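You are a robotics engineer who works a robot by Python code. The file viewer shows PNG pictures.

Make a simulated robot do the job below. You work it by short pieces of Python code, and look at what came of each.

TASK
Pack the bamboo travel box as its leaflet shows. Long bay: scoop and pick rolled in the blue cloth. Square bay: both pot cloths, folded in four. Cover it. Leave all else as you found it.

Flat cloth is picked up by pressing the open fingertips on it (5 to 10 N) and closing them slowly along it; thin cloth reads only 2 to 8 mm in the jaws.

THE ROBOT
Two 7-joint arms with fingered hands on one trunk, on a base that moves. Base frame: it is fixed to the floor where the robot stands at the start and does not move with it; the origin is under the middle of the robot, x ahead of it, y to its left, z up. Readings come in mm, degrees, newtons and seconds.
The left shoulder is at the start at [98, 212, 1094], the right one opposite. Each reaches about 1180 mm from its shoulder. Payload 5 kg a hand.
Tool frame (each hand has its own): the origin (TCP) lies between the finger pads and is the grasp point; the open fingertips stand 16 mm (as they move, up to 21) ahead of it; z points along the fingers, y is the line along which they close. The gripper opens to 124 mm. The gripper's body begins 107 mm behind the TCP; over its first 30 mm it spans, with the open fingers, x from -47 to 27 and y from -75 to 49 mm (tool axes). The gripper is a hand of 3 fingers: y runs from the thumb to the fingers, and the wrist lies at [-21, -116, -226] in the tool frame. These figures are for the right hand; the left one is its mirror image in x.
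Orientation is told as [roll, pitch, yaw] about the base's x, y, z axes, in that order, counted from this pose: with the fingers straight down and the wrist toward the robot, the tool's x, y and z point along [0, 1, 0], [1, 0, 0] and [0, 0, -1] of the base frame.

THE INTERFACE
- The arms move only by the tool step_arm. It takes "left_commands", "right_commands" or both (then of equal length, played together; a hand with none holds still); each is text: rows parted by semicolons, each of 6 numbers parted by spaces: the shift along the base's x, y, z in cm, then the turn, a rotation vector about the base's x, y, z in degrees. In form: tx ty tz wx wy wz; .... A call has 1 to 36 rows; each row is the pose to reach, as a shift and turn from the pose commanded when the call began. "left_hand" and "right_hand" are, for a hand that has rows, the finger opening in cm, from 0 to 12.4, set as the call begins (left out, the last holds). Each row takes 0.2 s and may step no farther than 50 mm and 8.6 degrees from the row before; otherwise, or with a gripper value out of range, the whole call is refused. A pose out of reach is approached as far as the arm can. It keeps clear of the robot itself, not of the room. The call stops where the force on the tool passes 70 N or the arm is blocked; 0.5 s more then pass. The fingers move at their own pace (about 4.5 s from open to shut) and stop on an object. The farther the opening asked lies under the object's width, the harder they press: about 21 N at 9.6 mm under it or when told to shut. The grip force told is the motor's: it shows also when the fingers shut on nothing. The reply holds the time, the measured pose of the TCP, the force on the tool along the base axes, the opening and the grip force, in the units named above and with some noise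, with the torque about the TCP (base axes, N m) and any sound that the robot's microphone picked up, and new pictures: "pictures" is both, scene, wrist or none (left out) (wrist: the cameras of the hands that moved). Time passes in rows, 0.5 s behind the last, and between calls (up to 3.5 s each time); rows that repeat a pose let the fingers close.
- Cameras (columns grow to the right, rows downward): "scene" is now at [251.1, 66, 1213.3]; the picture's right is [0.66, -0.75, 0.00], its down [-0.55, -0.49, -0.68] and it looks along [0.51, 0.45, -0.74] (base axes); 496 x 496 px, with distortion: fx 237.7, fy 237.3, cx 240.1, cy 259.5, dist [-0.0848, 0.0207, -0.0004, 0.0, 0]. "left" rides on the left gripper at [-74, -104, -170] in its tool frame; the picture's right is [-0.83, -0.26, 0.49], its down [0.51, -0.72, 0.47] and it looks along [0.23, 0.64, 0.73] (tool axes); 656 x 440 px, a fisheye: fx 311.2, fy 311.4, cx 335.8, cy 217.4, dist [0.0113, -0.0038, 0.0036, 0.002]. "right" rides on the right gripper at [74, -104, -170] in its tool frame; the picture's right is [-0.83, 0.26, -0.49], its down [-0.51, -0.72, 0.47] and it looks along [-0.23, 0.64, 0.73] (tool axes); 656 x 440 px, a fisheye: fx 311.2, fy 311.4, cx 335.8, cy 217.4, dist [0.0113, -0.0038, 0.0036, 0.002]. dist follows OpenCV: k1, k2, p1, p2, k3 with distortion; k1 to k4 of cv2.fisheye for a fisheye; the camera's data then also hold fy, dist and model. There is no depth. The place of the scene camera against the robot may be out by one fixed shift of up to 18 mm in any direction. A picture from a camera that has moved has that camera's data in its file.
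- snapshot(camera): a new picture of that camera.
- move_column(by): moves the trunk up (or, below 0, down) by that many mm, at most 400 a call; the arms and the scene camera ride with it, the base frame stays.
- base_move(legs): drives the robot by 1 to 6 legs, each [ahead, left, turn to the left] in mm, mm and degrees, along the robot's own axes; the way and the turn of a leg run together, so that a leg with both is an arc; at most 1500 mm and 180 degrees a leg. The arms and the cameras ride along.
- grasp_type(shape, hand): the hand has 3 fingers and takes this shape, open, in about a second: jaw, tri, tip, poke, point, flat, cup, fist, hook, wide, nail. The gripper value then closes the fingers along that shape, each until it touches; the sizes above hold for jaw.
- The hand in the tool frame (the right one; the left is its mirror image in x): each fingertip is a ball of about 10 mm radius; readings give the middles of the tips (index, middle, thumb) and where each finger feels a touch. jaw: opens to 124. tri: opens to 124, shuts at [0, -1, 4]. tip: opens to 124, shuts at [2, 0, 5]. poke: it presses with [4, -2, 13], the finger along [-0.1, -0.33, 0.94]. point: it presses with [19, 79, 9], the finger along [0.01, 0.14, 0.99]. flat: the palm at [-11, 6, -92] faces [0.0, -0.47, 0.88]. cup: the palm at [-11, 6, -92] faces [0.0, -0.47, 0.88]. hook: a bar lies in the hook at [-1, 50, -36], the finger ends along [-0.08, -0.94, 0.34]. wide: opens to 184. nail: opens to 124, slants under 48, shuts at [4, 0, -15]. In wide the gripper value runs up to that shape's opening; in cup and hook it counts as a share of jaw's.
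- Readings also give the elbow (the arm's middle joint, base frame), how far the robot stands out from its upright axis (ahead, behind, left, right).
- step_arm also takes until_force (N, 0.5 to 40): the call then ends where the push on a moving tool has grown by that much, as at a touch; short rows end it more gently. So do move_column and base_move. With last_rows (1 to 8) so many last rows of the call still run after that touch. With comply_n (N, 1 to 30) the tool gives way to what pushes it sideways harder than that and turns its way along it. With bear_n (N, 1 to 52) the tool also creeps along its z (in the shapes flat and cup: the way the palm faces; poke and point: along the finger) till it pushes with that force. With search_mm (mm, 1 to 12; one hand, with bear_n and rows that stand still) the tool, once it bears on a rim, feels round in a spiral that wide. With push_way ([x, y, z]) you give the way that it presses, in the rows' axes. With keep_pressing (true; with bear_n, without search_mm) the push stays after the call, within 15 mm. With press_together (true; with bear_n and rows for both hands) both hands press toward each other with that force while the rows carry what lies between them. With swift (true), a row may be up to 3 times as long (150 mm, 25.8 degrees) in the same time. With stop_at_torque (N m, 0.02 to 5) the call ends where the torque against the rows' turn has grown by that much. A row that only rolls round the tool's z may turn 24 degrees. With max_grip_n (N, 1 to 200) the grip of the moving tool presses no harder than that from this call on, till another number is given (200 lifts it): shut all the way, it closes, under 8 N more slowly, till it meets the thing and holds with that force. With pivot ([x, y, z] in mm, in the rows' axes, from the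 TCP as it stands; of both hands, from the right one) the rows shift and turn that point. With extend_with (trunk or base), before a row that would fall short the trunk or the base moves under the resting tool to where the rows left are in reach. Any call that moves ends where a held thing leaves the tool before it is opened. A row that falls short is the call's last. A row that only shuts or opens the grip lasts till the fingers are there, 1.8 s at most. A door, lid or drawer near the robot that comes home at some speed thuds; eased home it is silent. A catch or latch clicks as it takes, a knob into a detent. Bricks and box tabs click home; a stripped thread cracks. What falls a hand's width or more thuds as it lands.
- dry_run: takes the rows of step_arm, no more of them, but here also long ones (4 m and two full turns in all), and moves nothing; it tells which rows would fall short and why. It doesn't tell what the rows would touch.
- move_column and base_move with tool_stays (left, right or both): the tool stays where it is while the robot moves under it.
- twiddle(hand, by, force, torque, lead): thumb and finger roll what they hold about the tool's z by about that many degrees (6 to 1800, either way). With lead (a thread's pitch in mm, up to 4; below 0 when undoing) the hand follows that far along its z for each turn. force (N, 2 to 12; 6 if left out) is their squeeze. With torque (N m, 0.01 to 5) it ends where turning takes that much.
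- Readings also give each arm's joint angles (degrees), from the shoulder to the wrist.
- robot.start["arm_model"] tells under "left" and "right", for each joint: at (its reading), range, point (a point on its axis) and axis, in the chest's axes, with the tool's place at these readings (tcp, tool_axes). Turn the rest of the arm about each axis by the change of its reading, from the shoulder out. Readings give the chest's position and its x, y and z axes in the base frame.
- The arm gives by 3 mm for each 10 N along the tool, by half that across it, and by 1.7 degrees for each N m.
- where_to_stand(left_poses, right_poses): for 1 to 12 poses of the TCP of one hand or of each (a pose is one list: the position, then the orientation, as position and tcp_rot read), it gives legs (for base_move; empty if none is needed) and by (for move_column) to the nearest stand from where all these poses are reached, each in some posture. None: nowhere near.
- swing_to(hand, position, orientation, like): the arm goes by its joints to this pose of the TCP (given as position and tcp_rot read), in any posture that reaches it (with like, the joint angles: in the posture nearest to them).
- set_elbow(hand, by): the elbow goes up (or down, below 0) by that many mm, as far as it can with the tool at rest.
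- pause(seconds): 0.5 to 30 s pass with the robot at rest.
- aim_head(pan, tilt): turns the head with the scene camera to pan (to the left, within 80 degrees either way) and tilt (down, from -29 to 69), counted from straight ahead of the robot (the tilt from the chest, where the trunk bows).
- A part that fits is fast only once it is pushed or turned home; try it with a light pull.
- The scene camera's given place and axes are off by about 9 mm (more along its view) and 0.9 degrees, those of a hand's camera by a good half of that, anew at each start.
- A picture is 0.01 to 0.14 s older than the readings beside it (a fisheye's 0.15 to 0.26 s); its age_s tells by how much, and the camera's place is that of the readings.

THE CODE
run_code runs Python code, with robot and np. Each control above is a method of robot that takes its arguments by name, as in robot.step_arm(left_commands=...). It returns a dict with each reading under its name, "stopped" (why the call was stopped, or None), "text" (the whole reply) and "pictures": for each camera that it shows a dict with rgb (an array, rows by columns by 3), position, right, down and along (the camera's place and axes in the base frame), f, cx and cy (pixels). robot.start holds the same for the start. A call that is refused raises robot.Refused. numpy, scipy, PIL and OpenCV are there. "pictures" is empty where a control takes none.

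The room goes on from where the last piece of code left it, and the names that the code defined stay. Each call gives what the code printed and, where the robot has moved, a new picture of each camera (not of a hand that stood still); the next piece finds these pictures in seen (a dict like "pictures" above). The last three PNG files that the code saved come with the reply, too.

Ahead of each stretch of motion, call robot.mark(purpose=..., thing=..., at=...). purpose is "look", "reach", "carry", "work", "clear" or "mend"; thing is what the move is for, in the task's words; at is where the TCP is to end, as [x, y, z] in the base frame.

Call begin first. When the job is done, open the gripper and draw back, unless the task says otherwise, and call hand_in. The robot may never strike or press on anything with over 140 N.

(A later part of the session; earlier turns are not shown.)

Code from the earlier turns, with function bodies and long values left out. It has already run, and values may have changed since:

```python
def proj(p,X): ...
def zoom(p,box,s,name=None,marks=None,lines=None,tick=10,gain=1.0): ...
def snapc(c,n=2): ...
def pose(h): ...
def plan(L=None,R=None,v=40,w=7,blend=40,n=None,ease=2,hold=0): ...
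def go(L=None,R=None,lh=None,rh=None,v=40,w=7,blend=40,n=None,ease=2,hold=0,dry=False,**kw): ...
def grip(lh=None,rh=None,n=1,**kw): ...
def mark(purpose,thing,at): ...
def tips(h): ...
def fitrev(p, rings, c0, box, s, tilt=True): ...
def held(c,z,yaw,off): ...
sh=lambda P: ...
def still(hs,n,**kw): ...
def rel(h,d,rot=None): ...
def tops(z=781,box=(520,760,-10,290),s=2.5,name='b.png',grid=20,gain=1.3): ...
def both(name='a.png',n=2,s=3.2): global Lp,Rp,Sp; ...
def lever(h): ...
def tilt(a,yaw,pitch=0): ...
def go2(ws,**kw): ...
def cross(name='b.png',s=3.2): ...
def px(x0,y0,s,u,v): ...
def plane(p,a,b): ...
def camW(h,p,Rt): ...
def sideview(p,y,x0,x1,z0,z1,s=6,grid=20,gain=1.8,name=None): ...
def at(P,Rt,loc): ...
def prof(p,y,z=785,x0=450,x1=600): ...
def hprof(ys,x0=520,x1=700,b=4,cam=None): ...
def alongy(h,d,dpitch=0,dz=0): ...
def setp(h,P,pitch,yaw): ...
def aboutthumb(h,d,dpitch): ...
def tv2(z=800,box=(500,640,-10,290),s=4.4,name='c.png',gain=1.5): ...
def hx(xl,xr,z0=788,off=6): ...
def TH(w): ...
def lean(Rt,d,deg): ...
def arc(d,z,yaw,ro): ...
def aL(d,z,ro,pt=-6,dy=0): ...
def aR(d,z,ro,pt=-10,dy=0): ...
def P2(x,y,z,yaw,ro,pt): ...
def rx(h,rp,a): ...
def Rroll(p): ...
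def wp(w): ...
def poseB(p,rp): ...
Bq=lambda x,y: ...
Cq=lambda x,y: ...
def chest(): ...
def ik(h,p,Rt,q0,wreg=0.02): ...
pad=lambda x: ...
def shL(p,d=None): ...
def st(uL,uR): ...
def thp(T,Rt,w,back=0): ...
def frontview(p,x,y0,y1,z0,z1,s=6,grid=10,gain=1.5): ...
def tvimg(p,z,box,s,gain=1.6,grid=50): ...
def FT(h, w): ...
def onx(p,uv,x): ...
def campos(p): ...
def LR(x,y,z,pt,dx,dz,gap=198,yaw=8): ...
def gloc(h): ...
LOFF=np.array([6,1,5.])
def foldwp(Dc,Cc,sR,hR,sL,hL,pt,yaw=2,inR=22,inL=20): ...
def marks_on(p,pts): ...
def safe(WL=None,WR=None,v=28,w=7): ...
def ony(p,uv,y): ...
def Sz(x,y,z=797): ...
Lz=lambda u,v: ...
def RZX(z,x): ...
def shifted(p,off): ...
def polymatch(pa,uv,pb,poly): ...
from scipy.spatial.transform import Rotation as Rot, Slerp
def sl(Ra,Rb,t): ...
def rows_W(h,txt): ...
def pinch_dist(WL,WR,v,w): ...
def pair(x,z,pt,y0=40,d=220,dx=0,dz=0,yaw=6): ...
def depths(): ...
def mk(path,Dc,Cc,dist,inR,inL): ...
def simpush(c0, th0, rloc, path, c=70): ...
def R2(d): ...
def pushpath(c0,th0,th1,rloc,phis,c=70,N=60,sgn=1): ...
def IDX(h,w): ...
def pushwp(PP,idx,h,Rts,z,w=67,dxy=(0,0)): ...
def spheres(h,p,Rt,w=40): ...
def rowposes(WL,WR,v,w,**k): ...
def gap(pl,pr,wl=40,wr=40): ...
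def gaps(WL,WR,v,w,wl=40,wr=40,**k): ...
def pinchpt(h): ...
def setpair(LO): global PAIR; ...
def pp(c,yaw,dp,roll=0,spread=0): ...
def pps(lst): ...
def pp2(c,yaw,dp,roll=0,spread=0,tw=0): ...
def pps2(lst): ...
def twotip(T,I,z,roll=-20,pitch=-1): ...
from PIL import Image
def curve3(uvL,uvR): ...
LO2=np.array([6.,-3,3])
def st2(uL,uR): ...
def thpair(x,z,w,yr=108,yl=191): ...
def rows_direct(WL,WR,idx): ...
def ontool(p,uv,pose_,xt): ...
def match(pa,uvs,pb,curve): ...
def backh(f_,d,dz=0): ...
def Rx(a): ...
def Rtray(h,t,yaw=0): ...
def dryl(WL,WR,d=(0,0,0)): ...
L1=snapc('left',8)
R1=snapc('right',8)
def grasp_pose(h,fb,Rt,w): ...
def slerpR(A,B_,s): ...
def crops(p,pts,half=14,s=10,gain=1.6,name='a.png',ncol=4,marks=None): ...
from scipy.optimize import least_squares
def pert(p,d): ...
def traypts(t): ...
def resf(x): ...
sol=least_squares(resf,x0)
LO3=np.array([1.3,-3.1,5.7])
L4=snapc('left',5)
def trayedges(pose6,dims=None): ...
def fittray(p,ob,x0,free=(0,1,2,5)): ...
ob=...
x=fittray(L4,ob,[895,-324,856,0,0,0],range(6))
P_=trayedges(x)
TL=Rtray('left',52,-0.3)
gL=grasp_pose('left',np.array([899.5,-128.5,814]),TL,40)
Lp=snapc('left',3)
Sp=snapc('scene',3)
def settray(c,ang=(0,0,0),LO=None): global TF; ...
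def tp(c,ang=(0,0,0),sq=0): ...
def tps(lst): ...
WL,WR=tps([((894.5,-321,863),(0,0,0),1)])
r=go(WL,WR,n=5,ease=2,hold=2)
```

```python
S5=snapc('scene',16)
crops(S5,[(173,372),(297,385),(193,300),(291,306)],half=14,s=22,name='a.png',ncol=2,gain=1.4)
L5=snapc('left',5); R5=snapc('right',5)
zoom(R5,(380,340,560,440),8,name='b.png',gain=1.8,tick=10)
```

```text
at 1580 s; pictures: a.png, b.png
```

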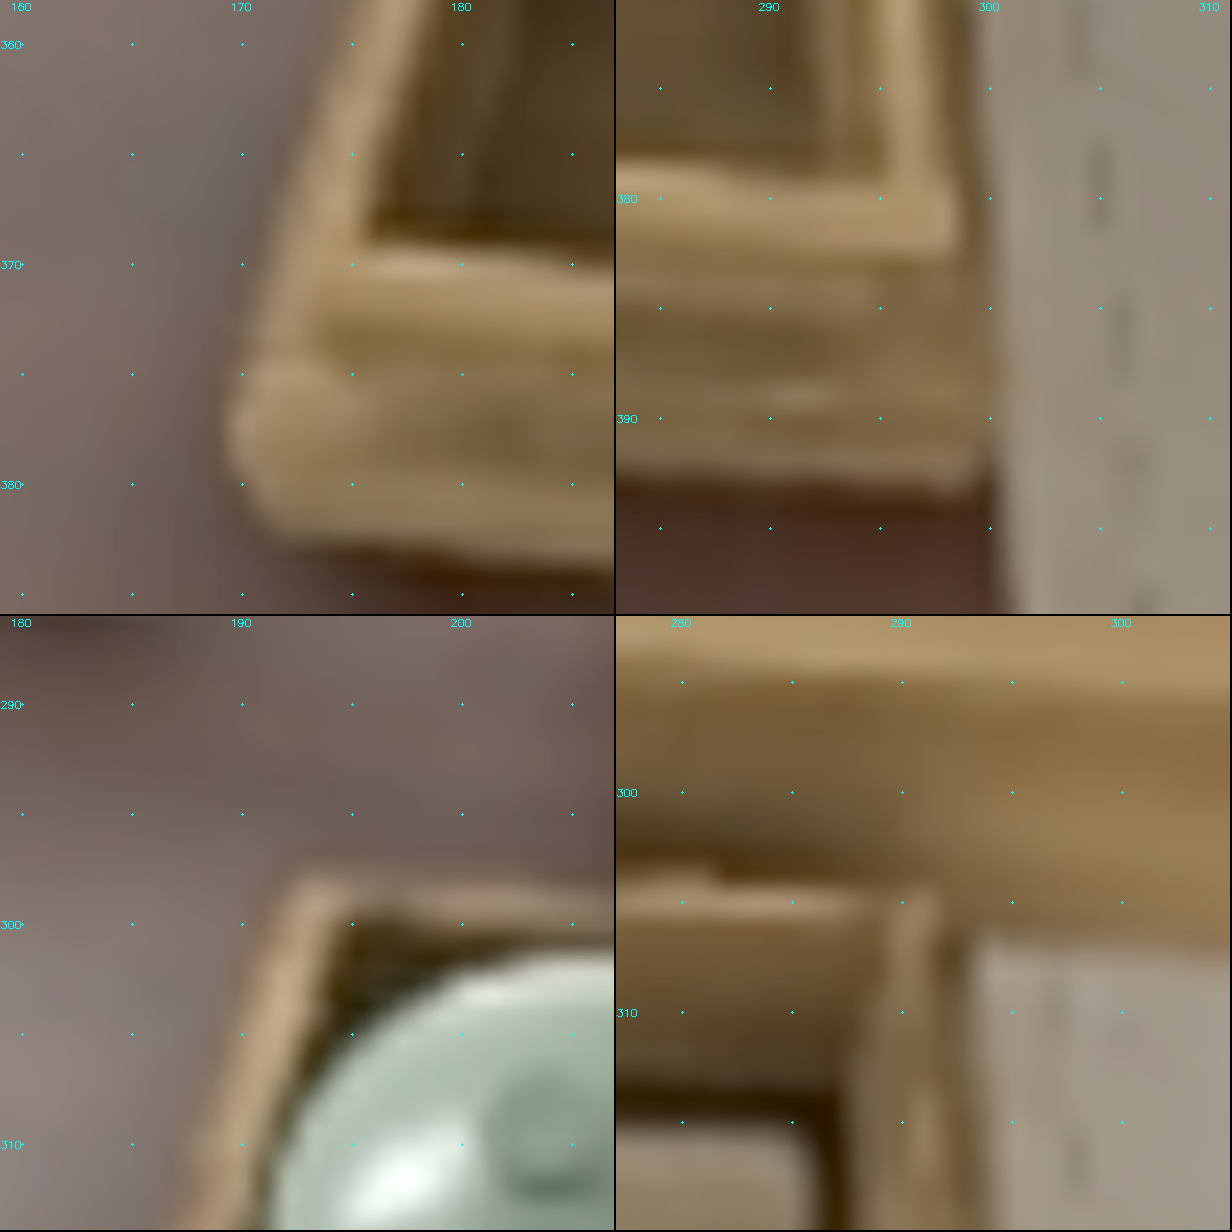

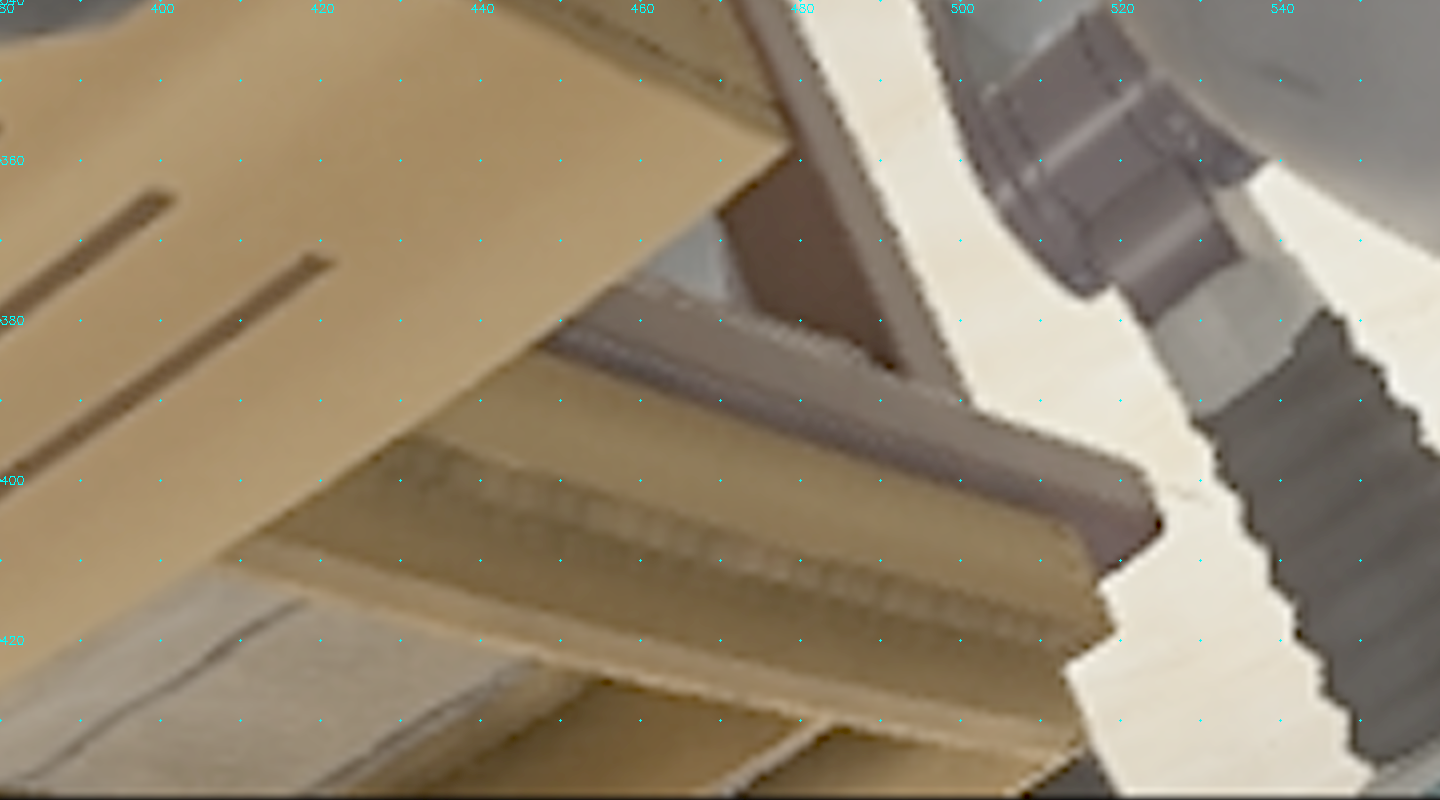

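```python
def boxpts(b):
    cx,cy,yaw,Lx,Ly,zt,tw,lw,zl=b
    loc={}
    for nm,sx_,sy_ in (('NR',-1,-1),('FR',1,-1),('NL',-1,1),('FL',1,1)):
        loc['o'+nm]=(sx_*Lx/2,sy_*Ly/2,zt); loc['i'+nm]=(sx_*(Lx/2-tw),sy_*(Ly/2-tw),zt); loc['ob'+nm]=(sx_*Lx/2,sy_*Ly/2,zl)
        loc['l'+nm]=(sx_*(Lx/2+lw),sy_*(Ly/2+lw),zl); loc['b'+nm]=(sx_*(Lx/2+lw),sy_*(Ly/2+lw),779.5)
    G=Rot.from_euler('z',yaw,degrees=True).as_matrix()
    return {k:G@np.array(v)+[cx,cy,0] for k,v in loc.items()}
bviews=[(4,S5,dict(iNL=(175.6,369.2),iNR=(295.4,379.3),iFL=(194.6,299.7),iFR=(289.2,305.8),oFL=(192.6,297.8),oFR=(291.6,304.4),bNL=(171.5,382.5),bNR=(299.7,393.3),lNL=(169.3,376.8))),
        (2,R1,dict(oFR=(272.7,273.8),oFL=(46.8,168.7),lFR=(276,284),iFR=(266.5,273.8),iFL=(47.3,171.8))),
        (3,shifted(L1,LOFF),dict(oFR=(524.5,220.2),iFR=(521.3,223.2))),
        (5,R5,dict(oNR=(515.2,433.2),obNR=(513,423),lNR=(519.3,418.7),bNR=(514,406)))]
def resb(x):
    out=list(resf(x[:38])); d5=x[38:44]; Pb=boxpts(x[44:])
    out+=list((d5[:3]-x[8:11])/1.5)+list((d5[3:]-x[11:14])/0.2)
    for i,p,ob in bviews:
        d=d5 if i==5 else x[8+6*i:14+6*i]; q=pert(p,d)
        for k,uv in ob.items(): out+=list((proj(q,Pb[k])-uv)/0.6)
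    return np.array(out)
xb=np.r_[sol.x,np.zeros(6),595,-208,0.5,272,358,831,6,9,808]
sb=least_squares(resb,xb); print(np.sqrt((sb.fun**2).mean()))
print('tray',sb.x[:8].round(2)); print(sb.x[8:44].reshape(-1,6).round(2)); BOX=sb.x[44:].copy(); print('box',BOX.round(2))
dS=sb.x[32:38].copy(); TRAY=sb.x[:8].copy()
Pb=boxpts(BOX)
def ring(pre): return np.array([Pb[pre+k] for k in ('NL','NR','FR','FL','NL')])
def dens(r_): return np.concatenate([np.linspace(r_[i],r_[i+1],20) for i in range(len(r_)-1)])
zoom(pert(S5,dS),(160,290,310,400),9,name='a.png',gain=1.4,tick=0,lines=[dens(ring('o')),dens(ring('b')[:2])])
zoom(pert(R1,sb.x[20:26]),(0,150,300,440),4.5,name='b.png',gain=1.6,tick=0,lines=[dens(ring('o')),dens(ring('l')[1:3])])
```

```text
0.6996624300709314
tray [ 884.6 -193.4    0.7  290.7  376.5  850.8  108.   149.3]
[[-0.8 -0.5 -0.1  0.1 -0.2  0.1]
 [ 4.6  4.1 -0.7  0.2 -0.1  0.3]
 [ 0.3 -0.  -1.6 -0.2  0.1 -0. ]
 [ 0.7 -2.   0.1 -0.1 -0.  -0.4]
 [-5.6 -0.1 -1.1 -0.1 -0.1  0.1]
 [-0.7 -0.6 -0.   0.1 -0.2  0.1]]
box [ 590.1 -210.2    0.3  267.6  355.3  833.2    6.5   11.   810.3]
at 1580 s; pictures: a.png, b.png
```

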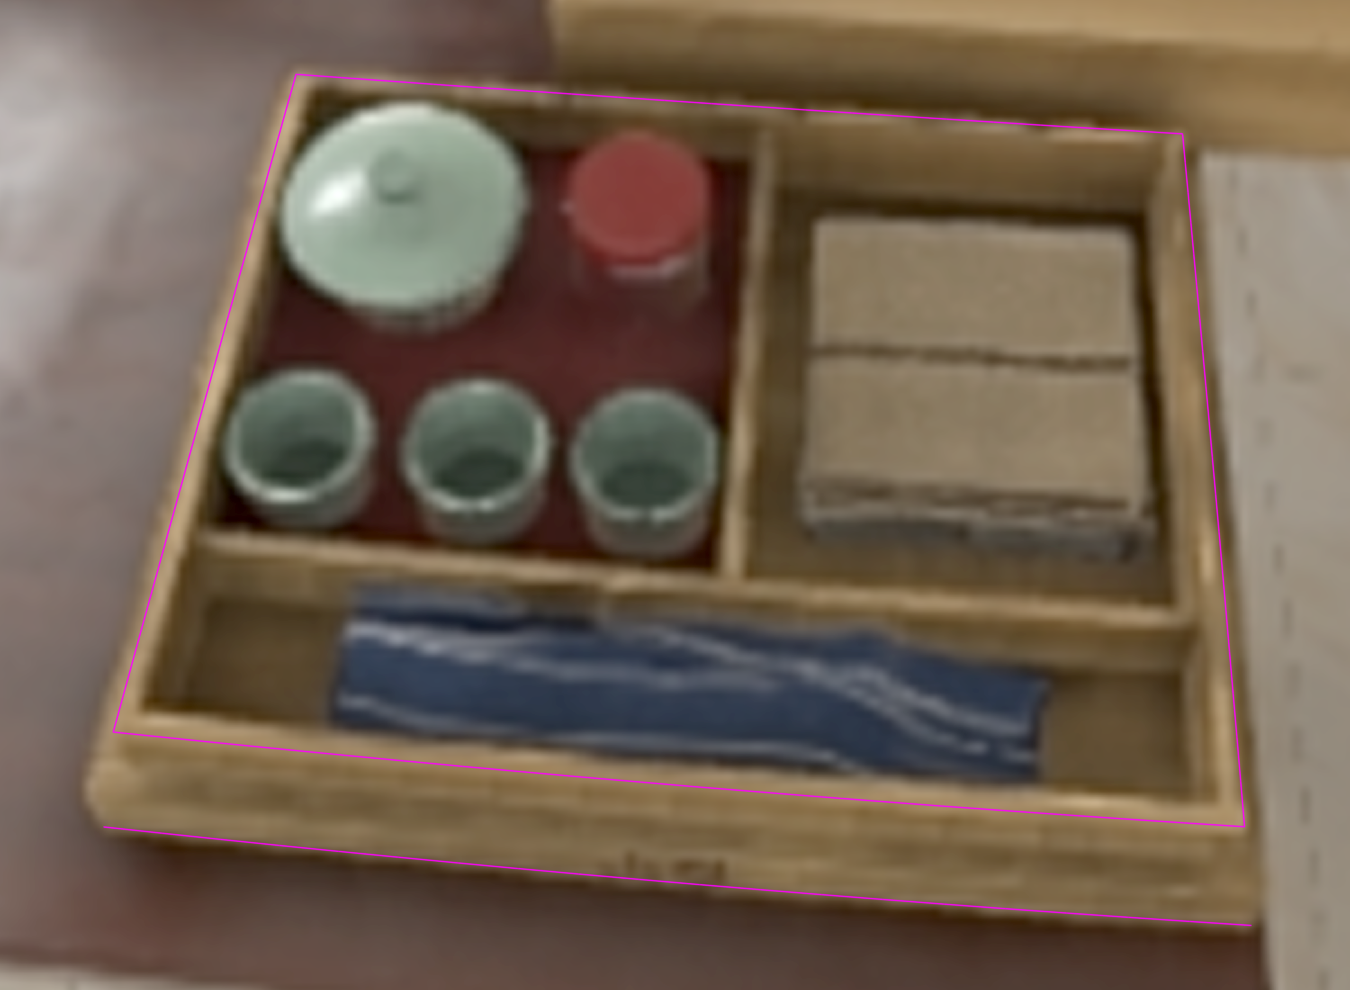

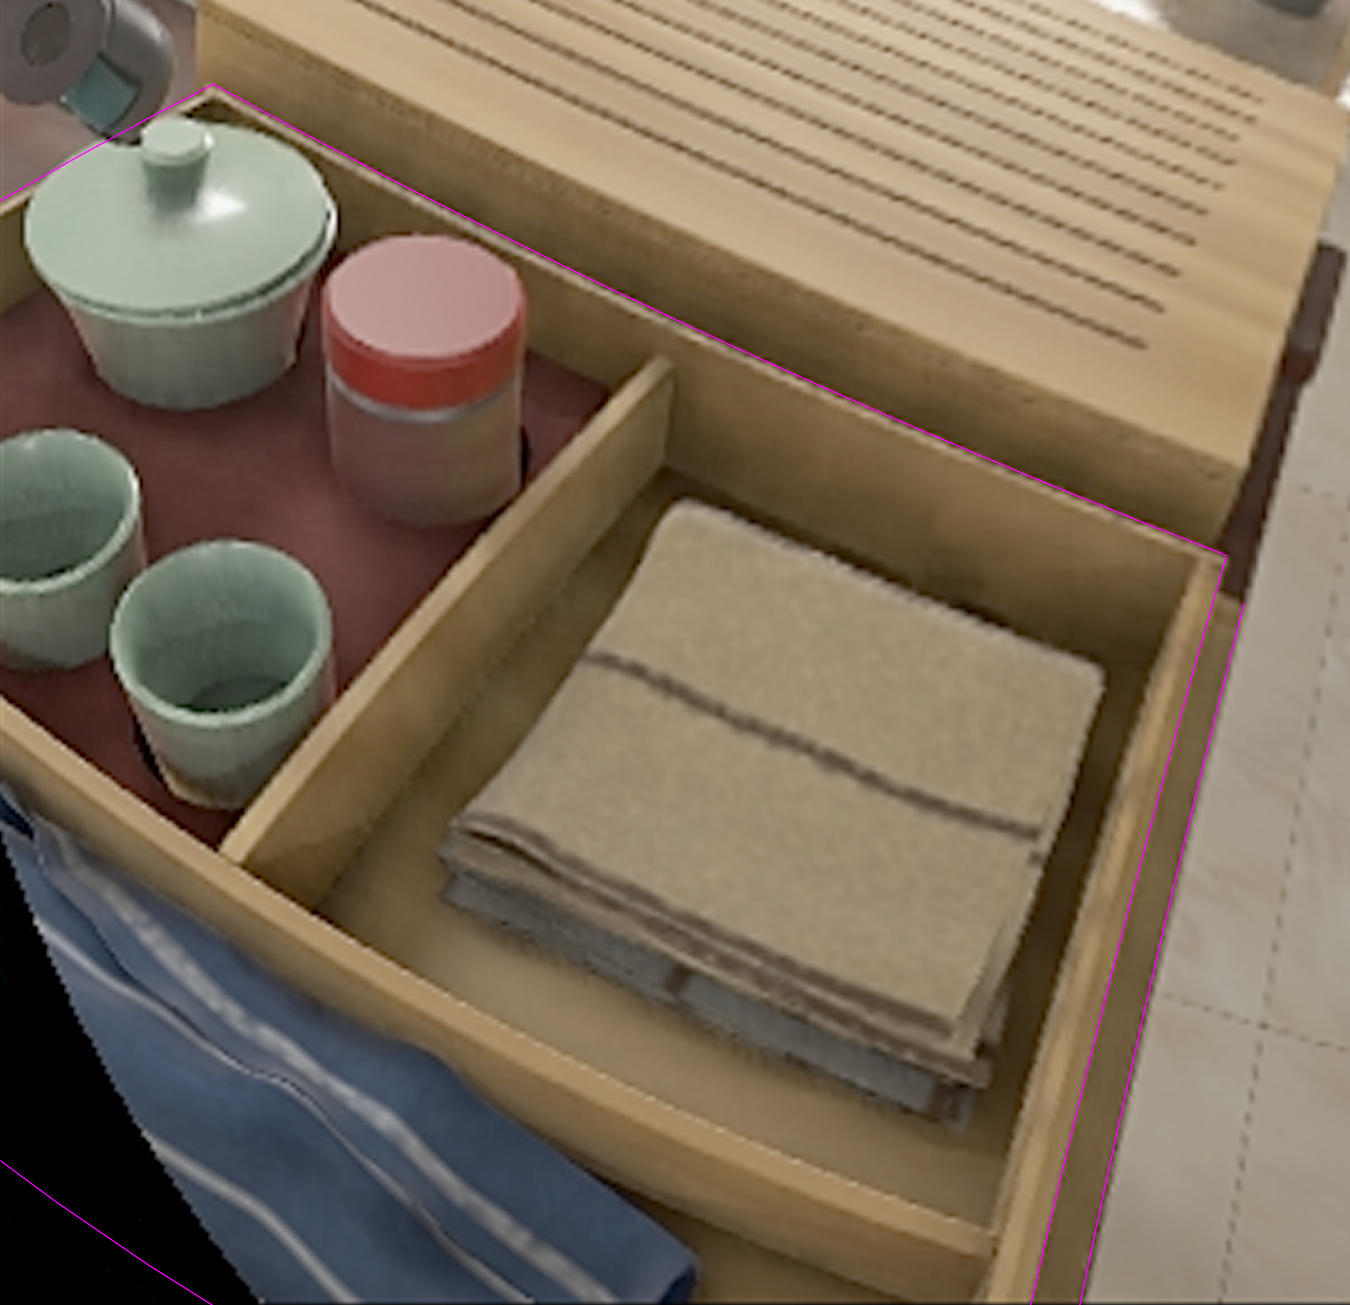

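```python
settray([894.7,-321,862])
path=[((893,-321,950),(0,0,0),0.5),((800,-292,958),(0,0,0.1),0.5),((650,-218,958),(0,0,0.3),0.5),((590.1,-210.2,955),(0,0,0.3),0.5),((590.1,-210.2,935),(0,0,0.3),0.5)]
WL,WR=tps(path)
v=[18,22,22,18,8]
print(len(plan(WL,WR,v,6,25)['left_commands'].split(';')))
if safe(WL,WR,v,6):
    r=go(WL,WR,v=v,w=6,blend=25)
print(tips('left').round(1),tips('right').round(1))
L6=snapc('left',6); R6=snapc('right',6); S6=snapc('scene',10)
zoom(S6,(140,260,340,410),6.5,name='a.png',gain=1.3,tick=10)
```

```text
25
L p [596.8 -30.3 925.1] rpy [ 0.3 51.9 89.9] F [ 1.2  8.2 -1.7] T [-15.  34. -23.] w 42.1 g 20.3 elb [ 203.  296. 1062.]
R p [ 595.8 -399.9  924.3] rpy [  0.3  62.1 -88.9] F [ 2.5 -6.9 -2.5] T [19. 23. 18.] w 36.0 g 19.8 elb [ 297. -868. 1251.]
t 1585.6 stopped: None ['left_touch: [[-8.9, 29.3, -2.3], [17.2, 30.7, 14.3], [-0.2, -21.9, 7.2]]', 'right_touch: [[8.5, 24.3, 0.3], [-14.1, 25.4, 3.8], [0.2, -14.1, 5.7]]', "left joints allow a turn about the tool's z of: [90.0, -50.0]", "right joints allow a turn about the tool's z of: [100.0, -360.0]"]
[[605.2 -15.  897.1]
 [581.4 -11.5 895.5]
 [597.4 -49.  944.6]] [[ 604.2 -410.3  896.2]
 [ 580.6 -410.2  894.7]
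 [ 595.7 -387.8  941.2]]
at 1586 s; pictures: scene, right, left, a.png
```

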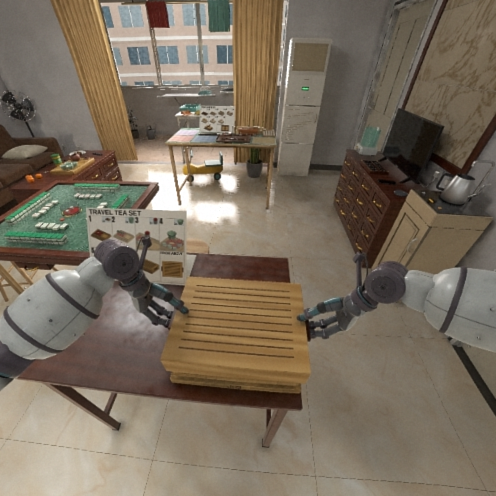

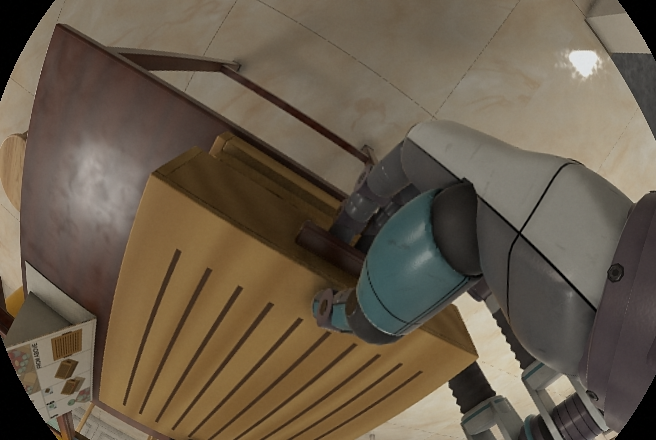

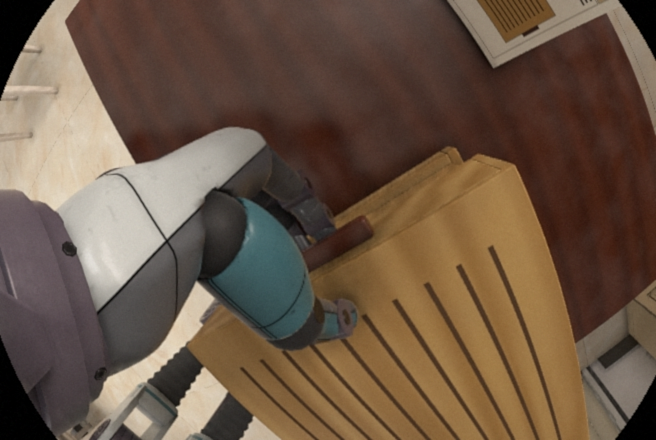

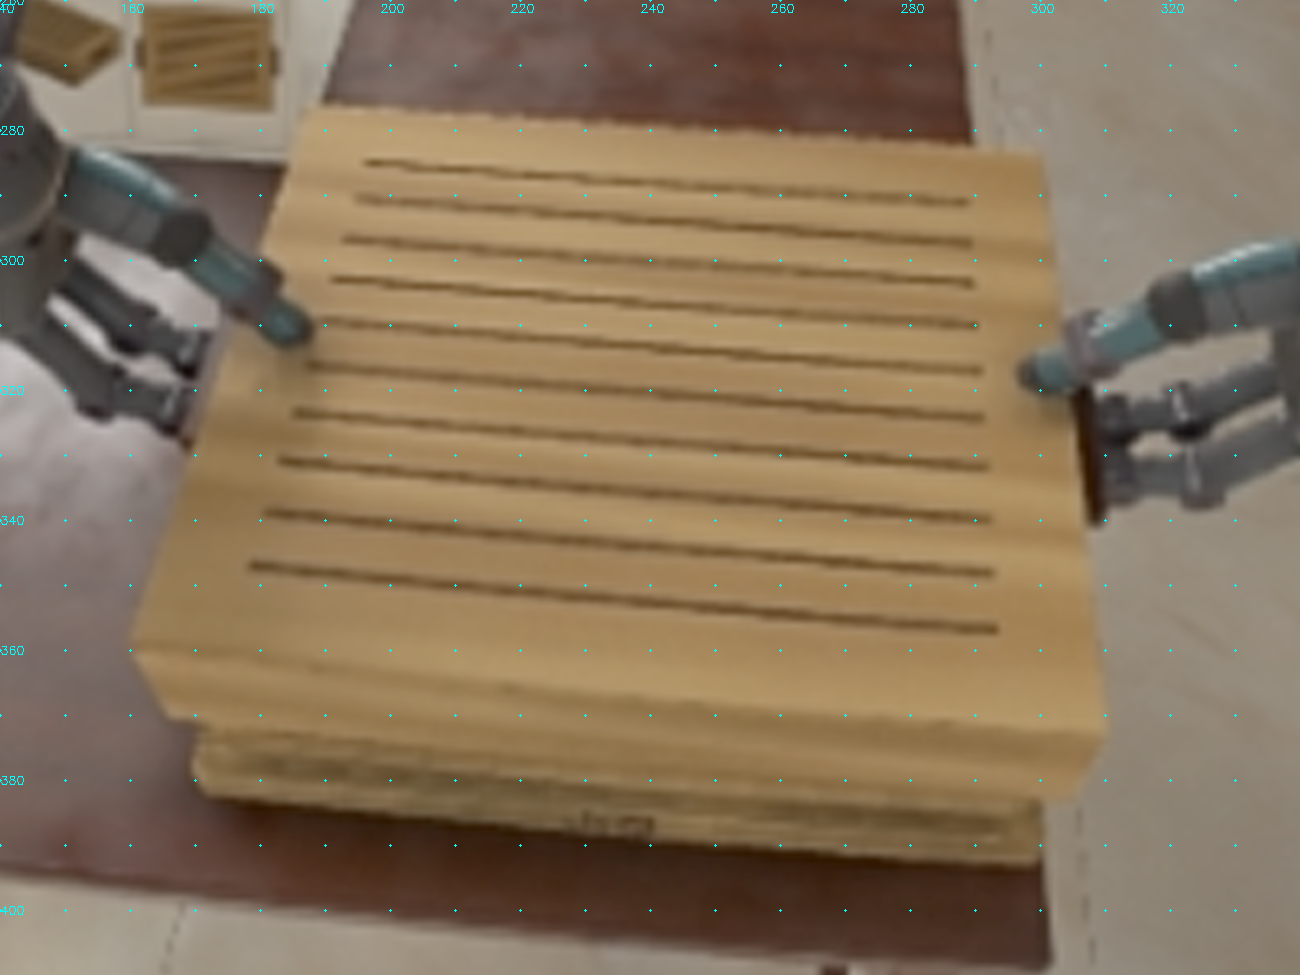

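```python
crops(S6,[(187,276),(300,284),(160,360),(310,373),(167,371),(305,384),(196,285),(289,291),(178,347),(294,357),(172,380),(299,392)],half=8,s=18,name='a.png',ncol=4,gain=1.3)
a=zoom(R6,(140,115,280,205),9,gain=2.0,tick=10); b=zoom(L6,(400,125,540,215),9,gain=1.7,tick=10)
Image.fromarray(np.vstack([a,b])).save('b.png')
```

```text
at 1586 s; pictures: a.png, b.png
```

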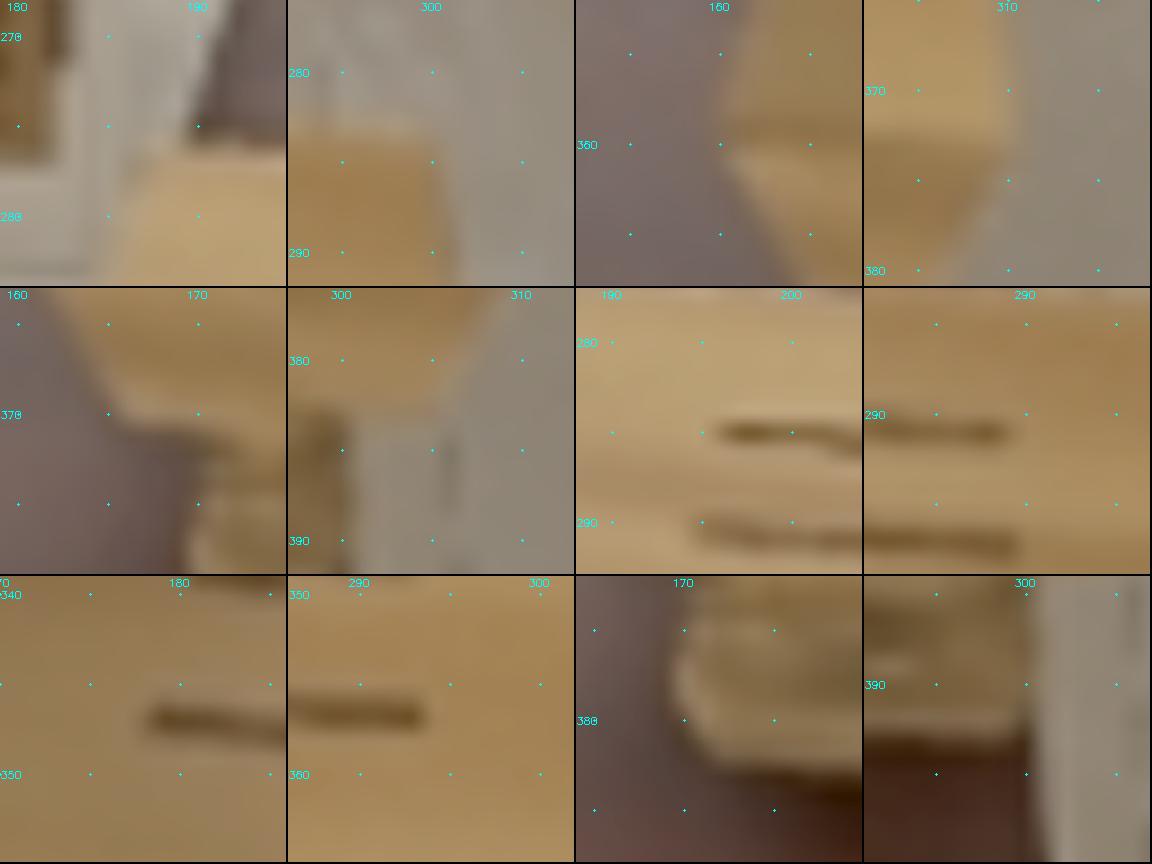

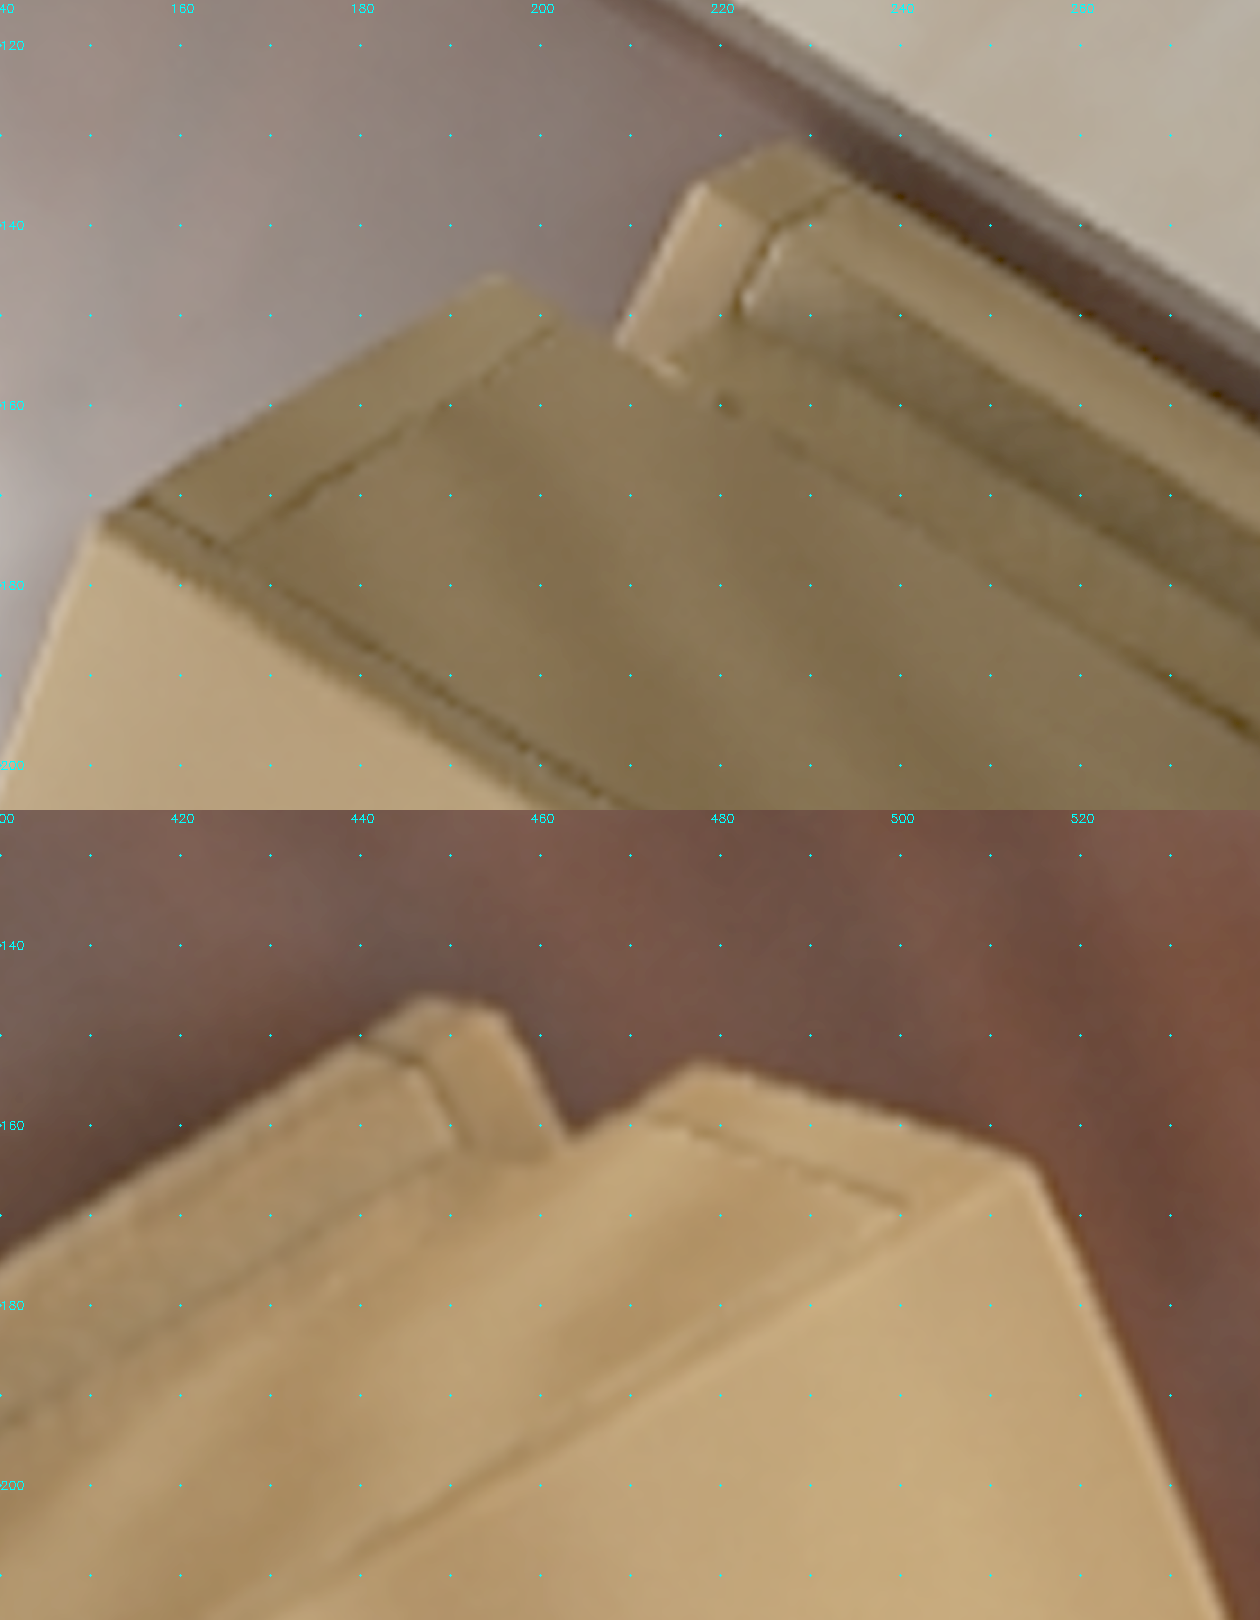

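```python
crops(R6,[(178,250),(420,372),(479,358),(102,403)],half=10,s=14,name='a.png',ncol=4,gain=1.8)
crops(L6,[(491,246),(188,345),(242,368),(430,284)],half=10,s=14,name='b.png',ncol=4,gain=1.6)
```

```text
at 1586 s; pictures: a.png, b.png
```

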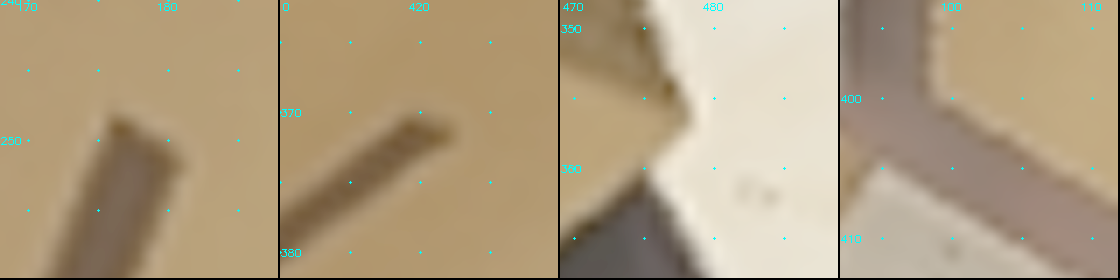

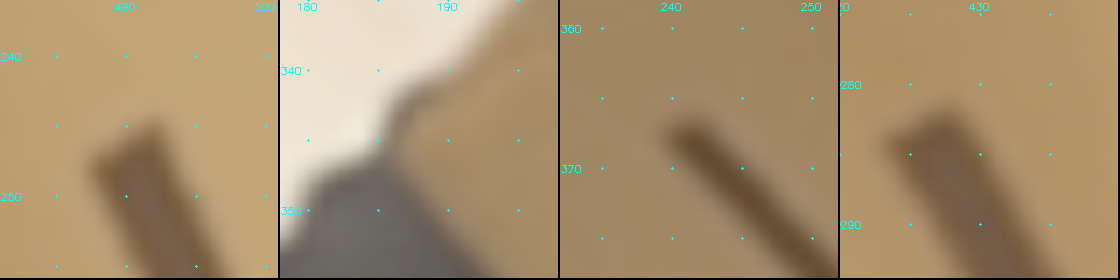

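```python
obS=dict(FL=(187.3,276),FR=(300.4,283.6),NL=(159.8,359.7),NR=(310.4,372.8),NLb=(165.7,370.7),NRb=(305.4,383.4),s9L=(195.7,284.9),s9R=(289.3,291.1),s0L=(177.9,346.9),s0R=(293.7,356.8))
obSb=dict(bNL=(171.5,382.5),bNR=(299.7,393.3),lNL=(169.3,376.8))
obR=dict(FR=(150.5,173),FRb=(195.3,145.2),NR=(478.6,356.4),s0R=(420.8,371),s9R=(178.8,249.7),FL=(98.3,399.7)); obRb=dict(lFR=(217.5,135),bFR=(228,130.3))
obL=dict(FL=(515,164.3),FLb=(477.3,152.7),s9L=(489.8,246),s0L=(240.6,367.2),s7L=(425.8,282.8),NL=(186,344.5)); obLb=dict(lFL=(455.5,147.3),bFL=(447,145.3))
Pb=boxpts(BOX)
def fitall(vs,x0):
    def rf(x):
        Pt=trayedges(x[:6]); out=[]
        for i,(p,ot,obx,sg) in enumerate(vs):
            d=x[6+6*i:12+6*i]; q=pert(p,d)
            for k,uv in ot.items(): out+=list((proj(q,Pt[k])-uv)/0.5)
            for k,uv in obx.items(): out+=list((proj(q,Pb[k])-uv)/0.6)
            out+=list(d[:3]/sg)+list(d[3:]/(0.1*sg))
        return np.array(out)
    s_=least_squares(rf,np.r_[x0,np.zeros(6*len(vs))]); 
    cov=np.linalg.inv(s_.jac.T@s_.jac)
    print('tray',np.round(s_.x[:6],2).tolist(),'+-',np.sqrt(np.diag(cov))[:6].round(2).tolist(),'rms',np.sqrt((s_.fun**2).mean()).round(2)); print(s_.x[6:].reshape(-1,6).round(1)); return s_.x
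vs=[(pert(S6,dS),obS,obSb,0.7),(R6,obR,obRb,3),(shifted(L6,LO2),obL,obLb,4)]
xx=fitall(vs,[590,-210,935,0,0,0.3])
fitall(vs[:1],[590,-210,935,0,0,0.3]); fitall(vs[1:],[590,-210,935,0,0,0.3])
q=pert(R6,xx[12:18]); Pt=trayedges(xx[:6])
print('wall',ony(q,(195.3,145.2),Pt['FRb'][1]),ony(q,(202.5,150.5),Pt['FRb'][1]),ony(q,(155.5,170),Pt['FRb'][1]),ony(q,(165,176),Pt['FRb'][1]))
print('box',BOX.round(2).tolist())
```

```text
tray [588.87, -211.0, 935.2, -0.61, -1.14, -0.32] +- [0.52, 0.49, 1.03, 0.2, 0.18, 0.09] rms 0.68
[[ 0.4  0.1 -0.4  0.  -0.   0. ]
 [-3.   0.6 -0.4  0.1  0.1 -0.1]
 [ 2.9  0.9  0.8 -0.   0.   0.2]]
tray [587.44, -210.9, 937.49, -0.52, -0.87, -0.24] +- [1.03, 0.92, 1.55, 0.47, 0.38, 0.23] rms 0.6
[[ 0.1  0.1 -0.1  0.  -0.   0. ]]
tray [589.12, -210.81, 933.33, -0.66, -1.26, -0.34] +- [0.66, 0.59, 1.5, 0.24, 0.25, 0.11] rms 0.65
[[-2.9  0.9 -2.1  0.1  0.1 -0. ]
 [ 3.1  1.3 -1.4 -0.2 -0.   0.2]]
wall [ 734.9 -400.8  868.7] [ 727.  -400.8  869.9] [ 732.5 -400.8  935.2] [ 725.  -400.8  934.9]
box [590.14, -210.24, 0.33, 267.57, 355.3, 833.2, 6.46, 11.0, 810.32]
at 1586 s; pictures: none, as the robot has not moved
```

```python
settray(xx[:3],xx[3:6])
WL,WR=tps([((590.1,-210.2,910.5),(0,0,0.33),-0.5)])
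if safe(WL,WR,5,3):
    r=go(WL,WR,v=5,w=3,hold=2,until_force=4)
L7=snapc('left',6); R7=snapc('right',6); S7=snapc('scene',10)
Pt=trayedges([590.1,-210.2,910.5,0,0,0.33])
ks=['FL','FR','NL','NR','NLb','NRb','s9L','s9R','s0L','s0R']
q=pert(pert(S7,dS),xx[6:12]); crops(q,[proj(q,Pt[k]) for k in ks]+[(172,380),(299,392)],half=8,s=18,name='a.png',ncol=4,gain=1.3,marks=[Pt[k] for k in ks]+[Pb['bNL'],Pb['bNR']])
a=zoom(pert(R7,xx[12:18]),(140,115,280,205),9,gain=2.0,tick=10,marks=[Pt['FR'],Pt['FRb'],Pb['lFR'],Pb['bFR']]); b=zoom(pert(shifted(L7,LO2),xx[18:24]),(400,125,540,215),9,gain=1.7,tick=10,marks=[Pt['FL'],Pt['FLb'],Pb['lFL'],Pb['bFL']])
Image.fromarray(np.vstack([a,b])).save('b.png')
```

```text
L p [595.4 -29.1 901.5] rpy [ 2.1 51.6 92.1] F [ 1.   8.1 -2. ] T [-17.  37. -27.] w 41.9 g 19.7 elb [ 200.  292. 1056.]
R p [ 599.  -398.6  897.5] rpy [ -1.8  63.  -90. ] F [ 3.  -6.6 -3. ] T [27. 23. 24.] w 35.4 g 20.3 elb [ 304. -861. 1241.]
t 1587.7 stopped: None ['left_touch: [[-8.9, 29.2, -3.9], [14.2, 31.0, 15.0], [0.0, -21.5, 8.2]]', 'right_touch: [[7.9, 24.2, 1.1], [-12.8, 24.7, 2.7], [0.3, -13.9, 7.7]]', "left joints allow a turn about the tool's z of: [90.0, -50.0]", "right joints allow a turn about the tool's z of: [100.0, -360.0]"]
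at 1588 s; pictures: scene, right, left, a.png, b.png
```

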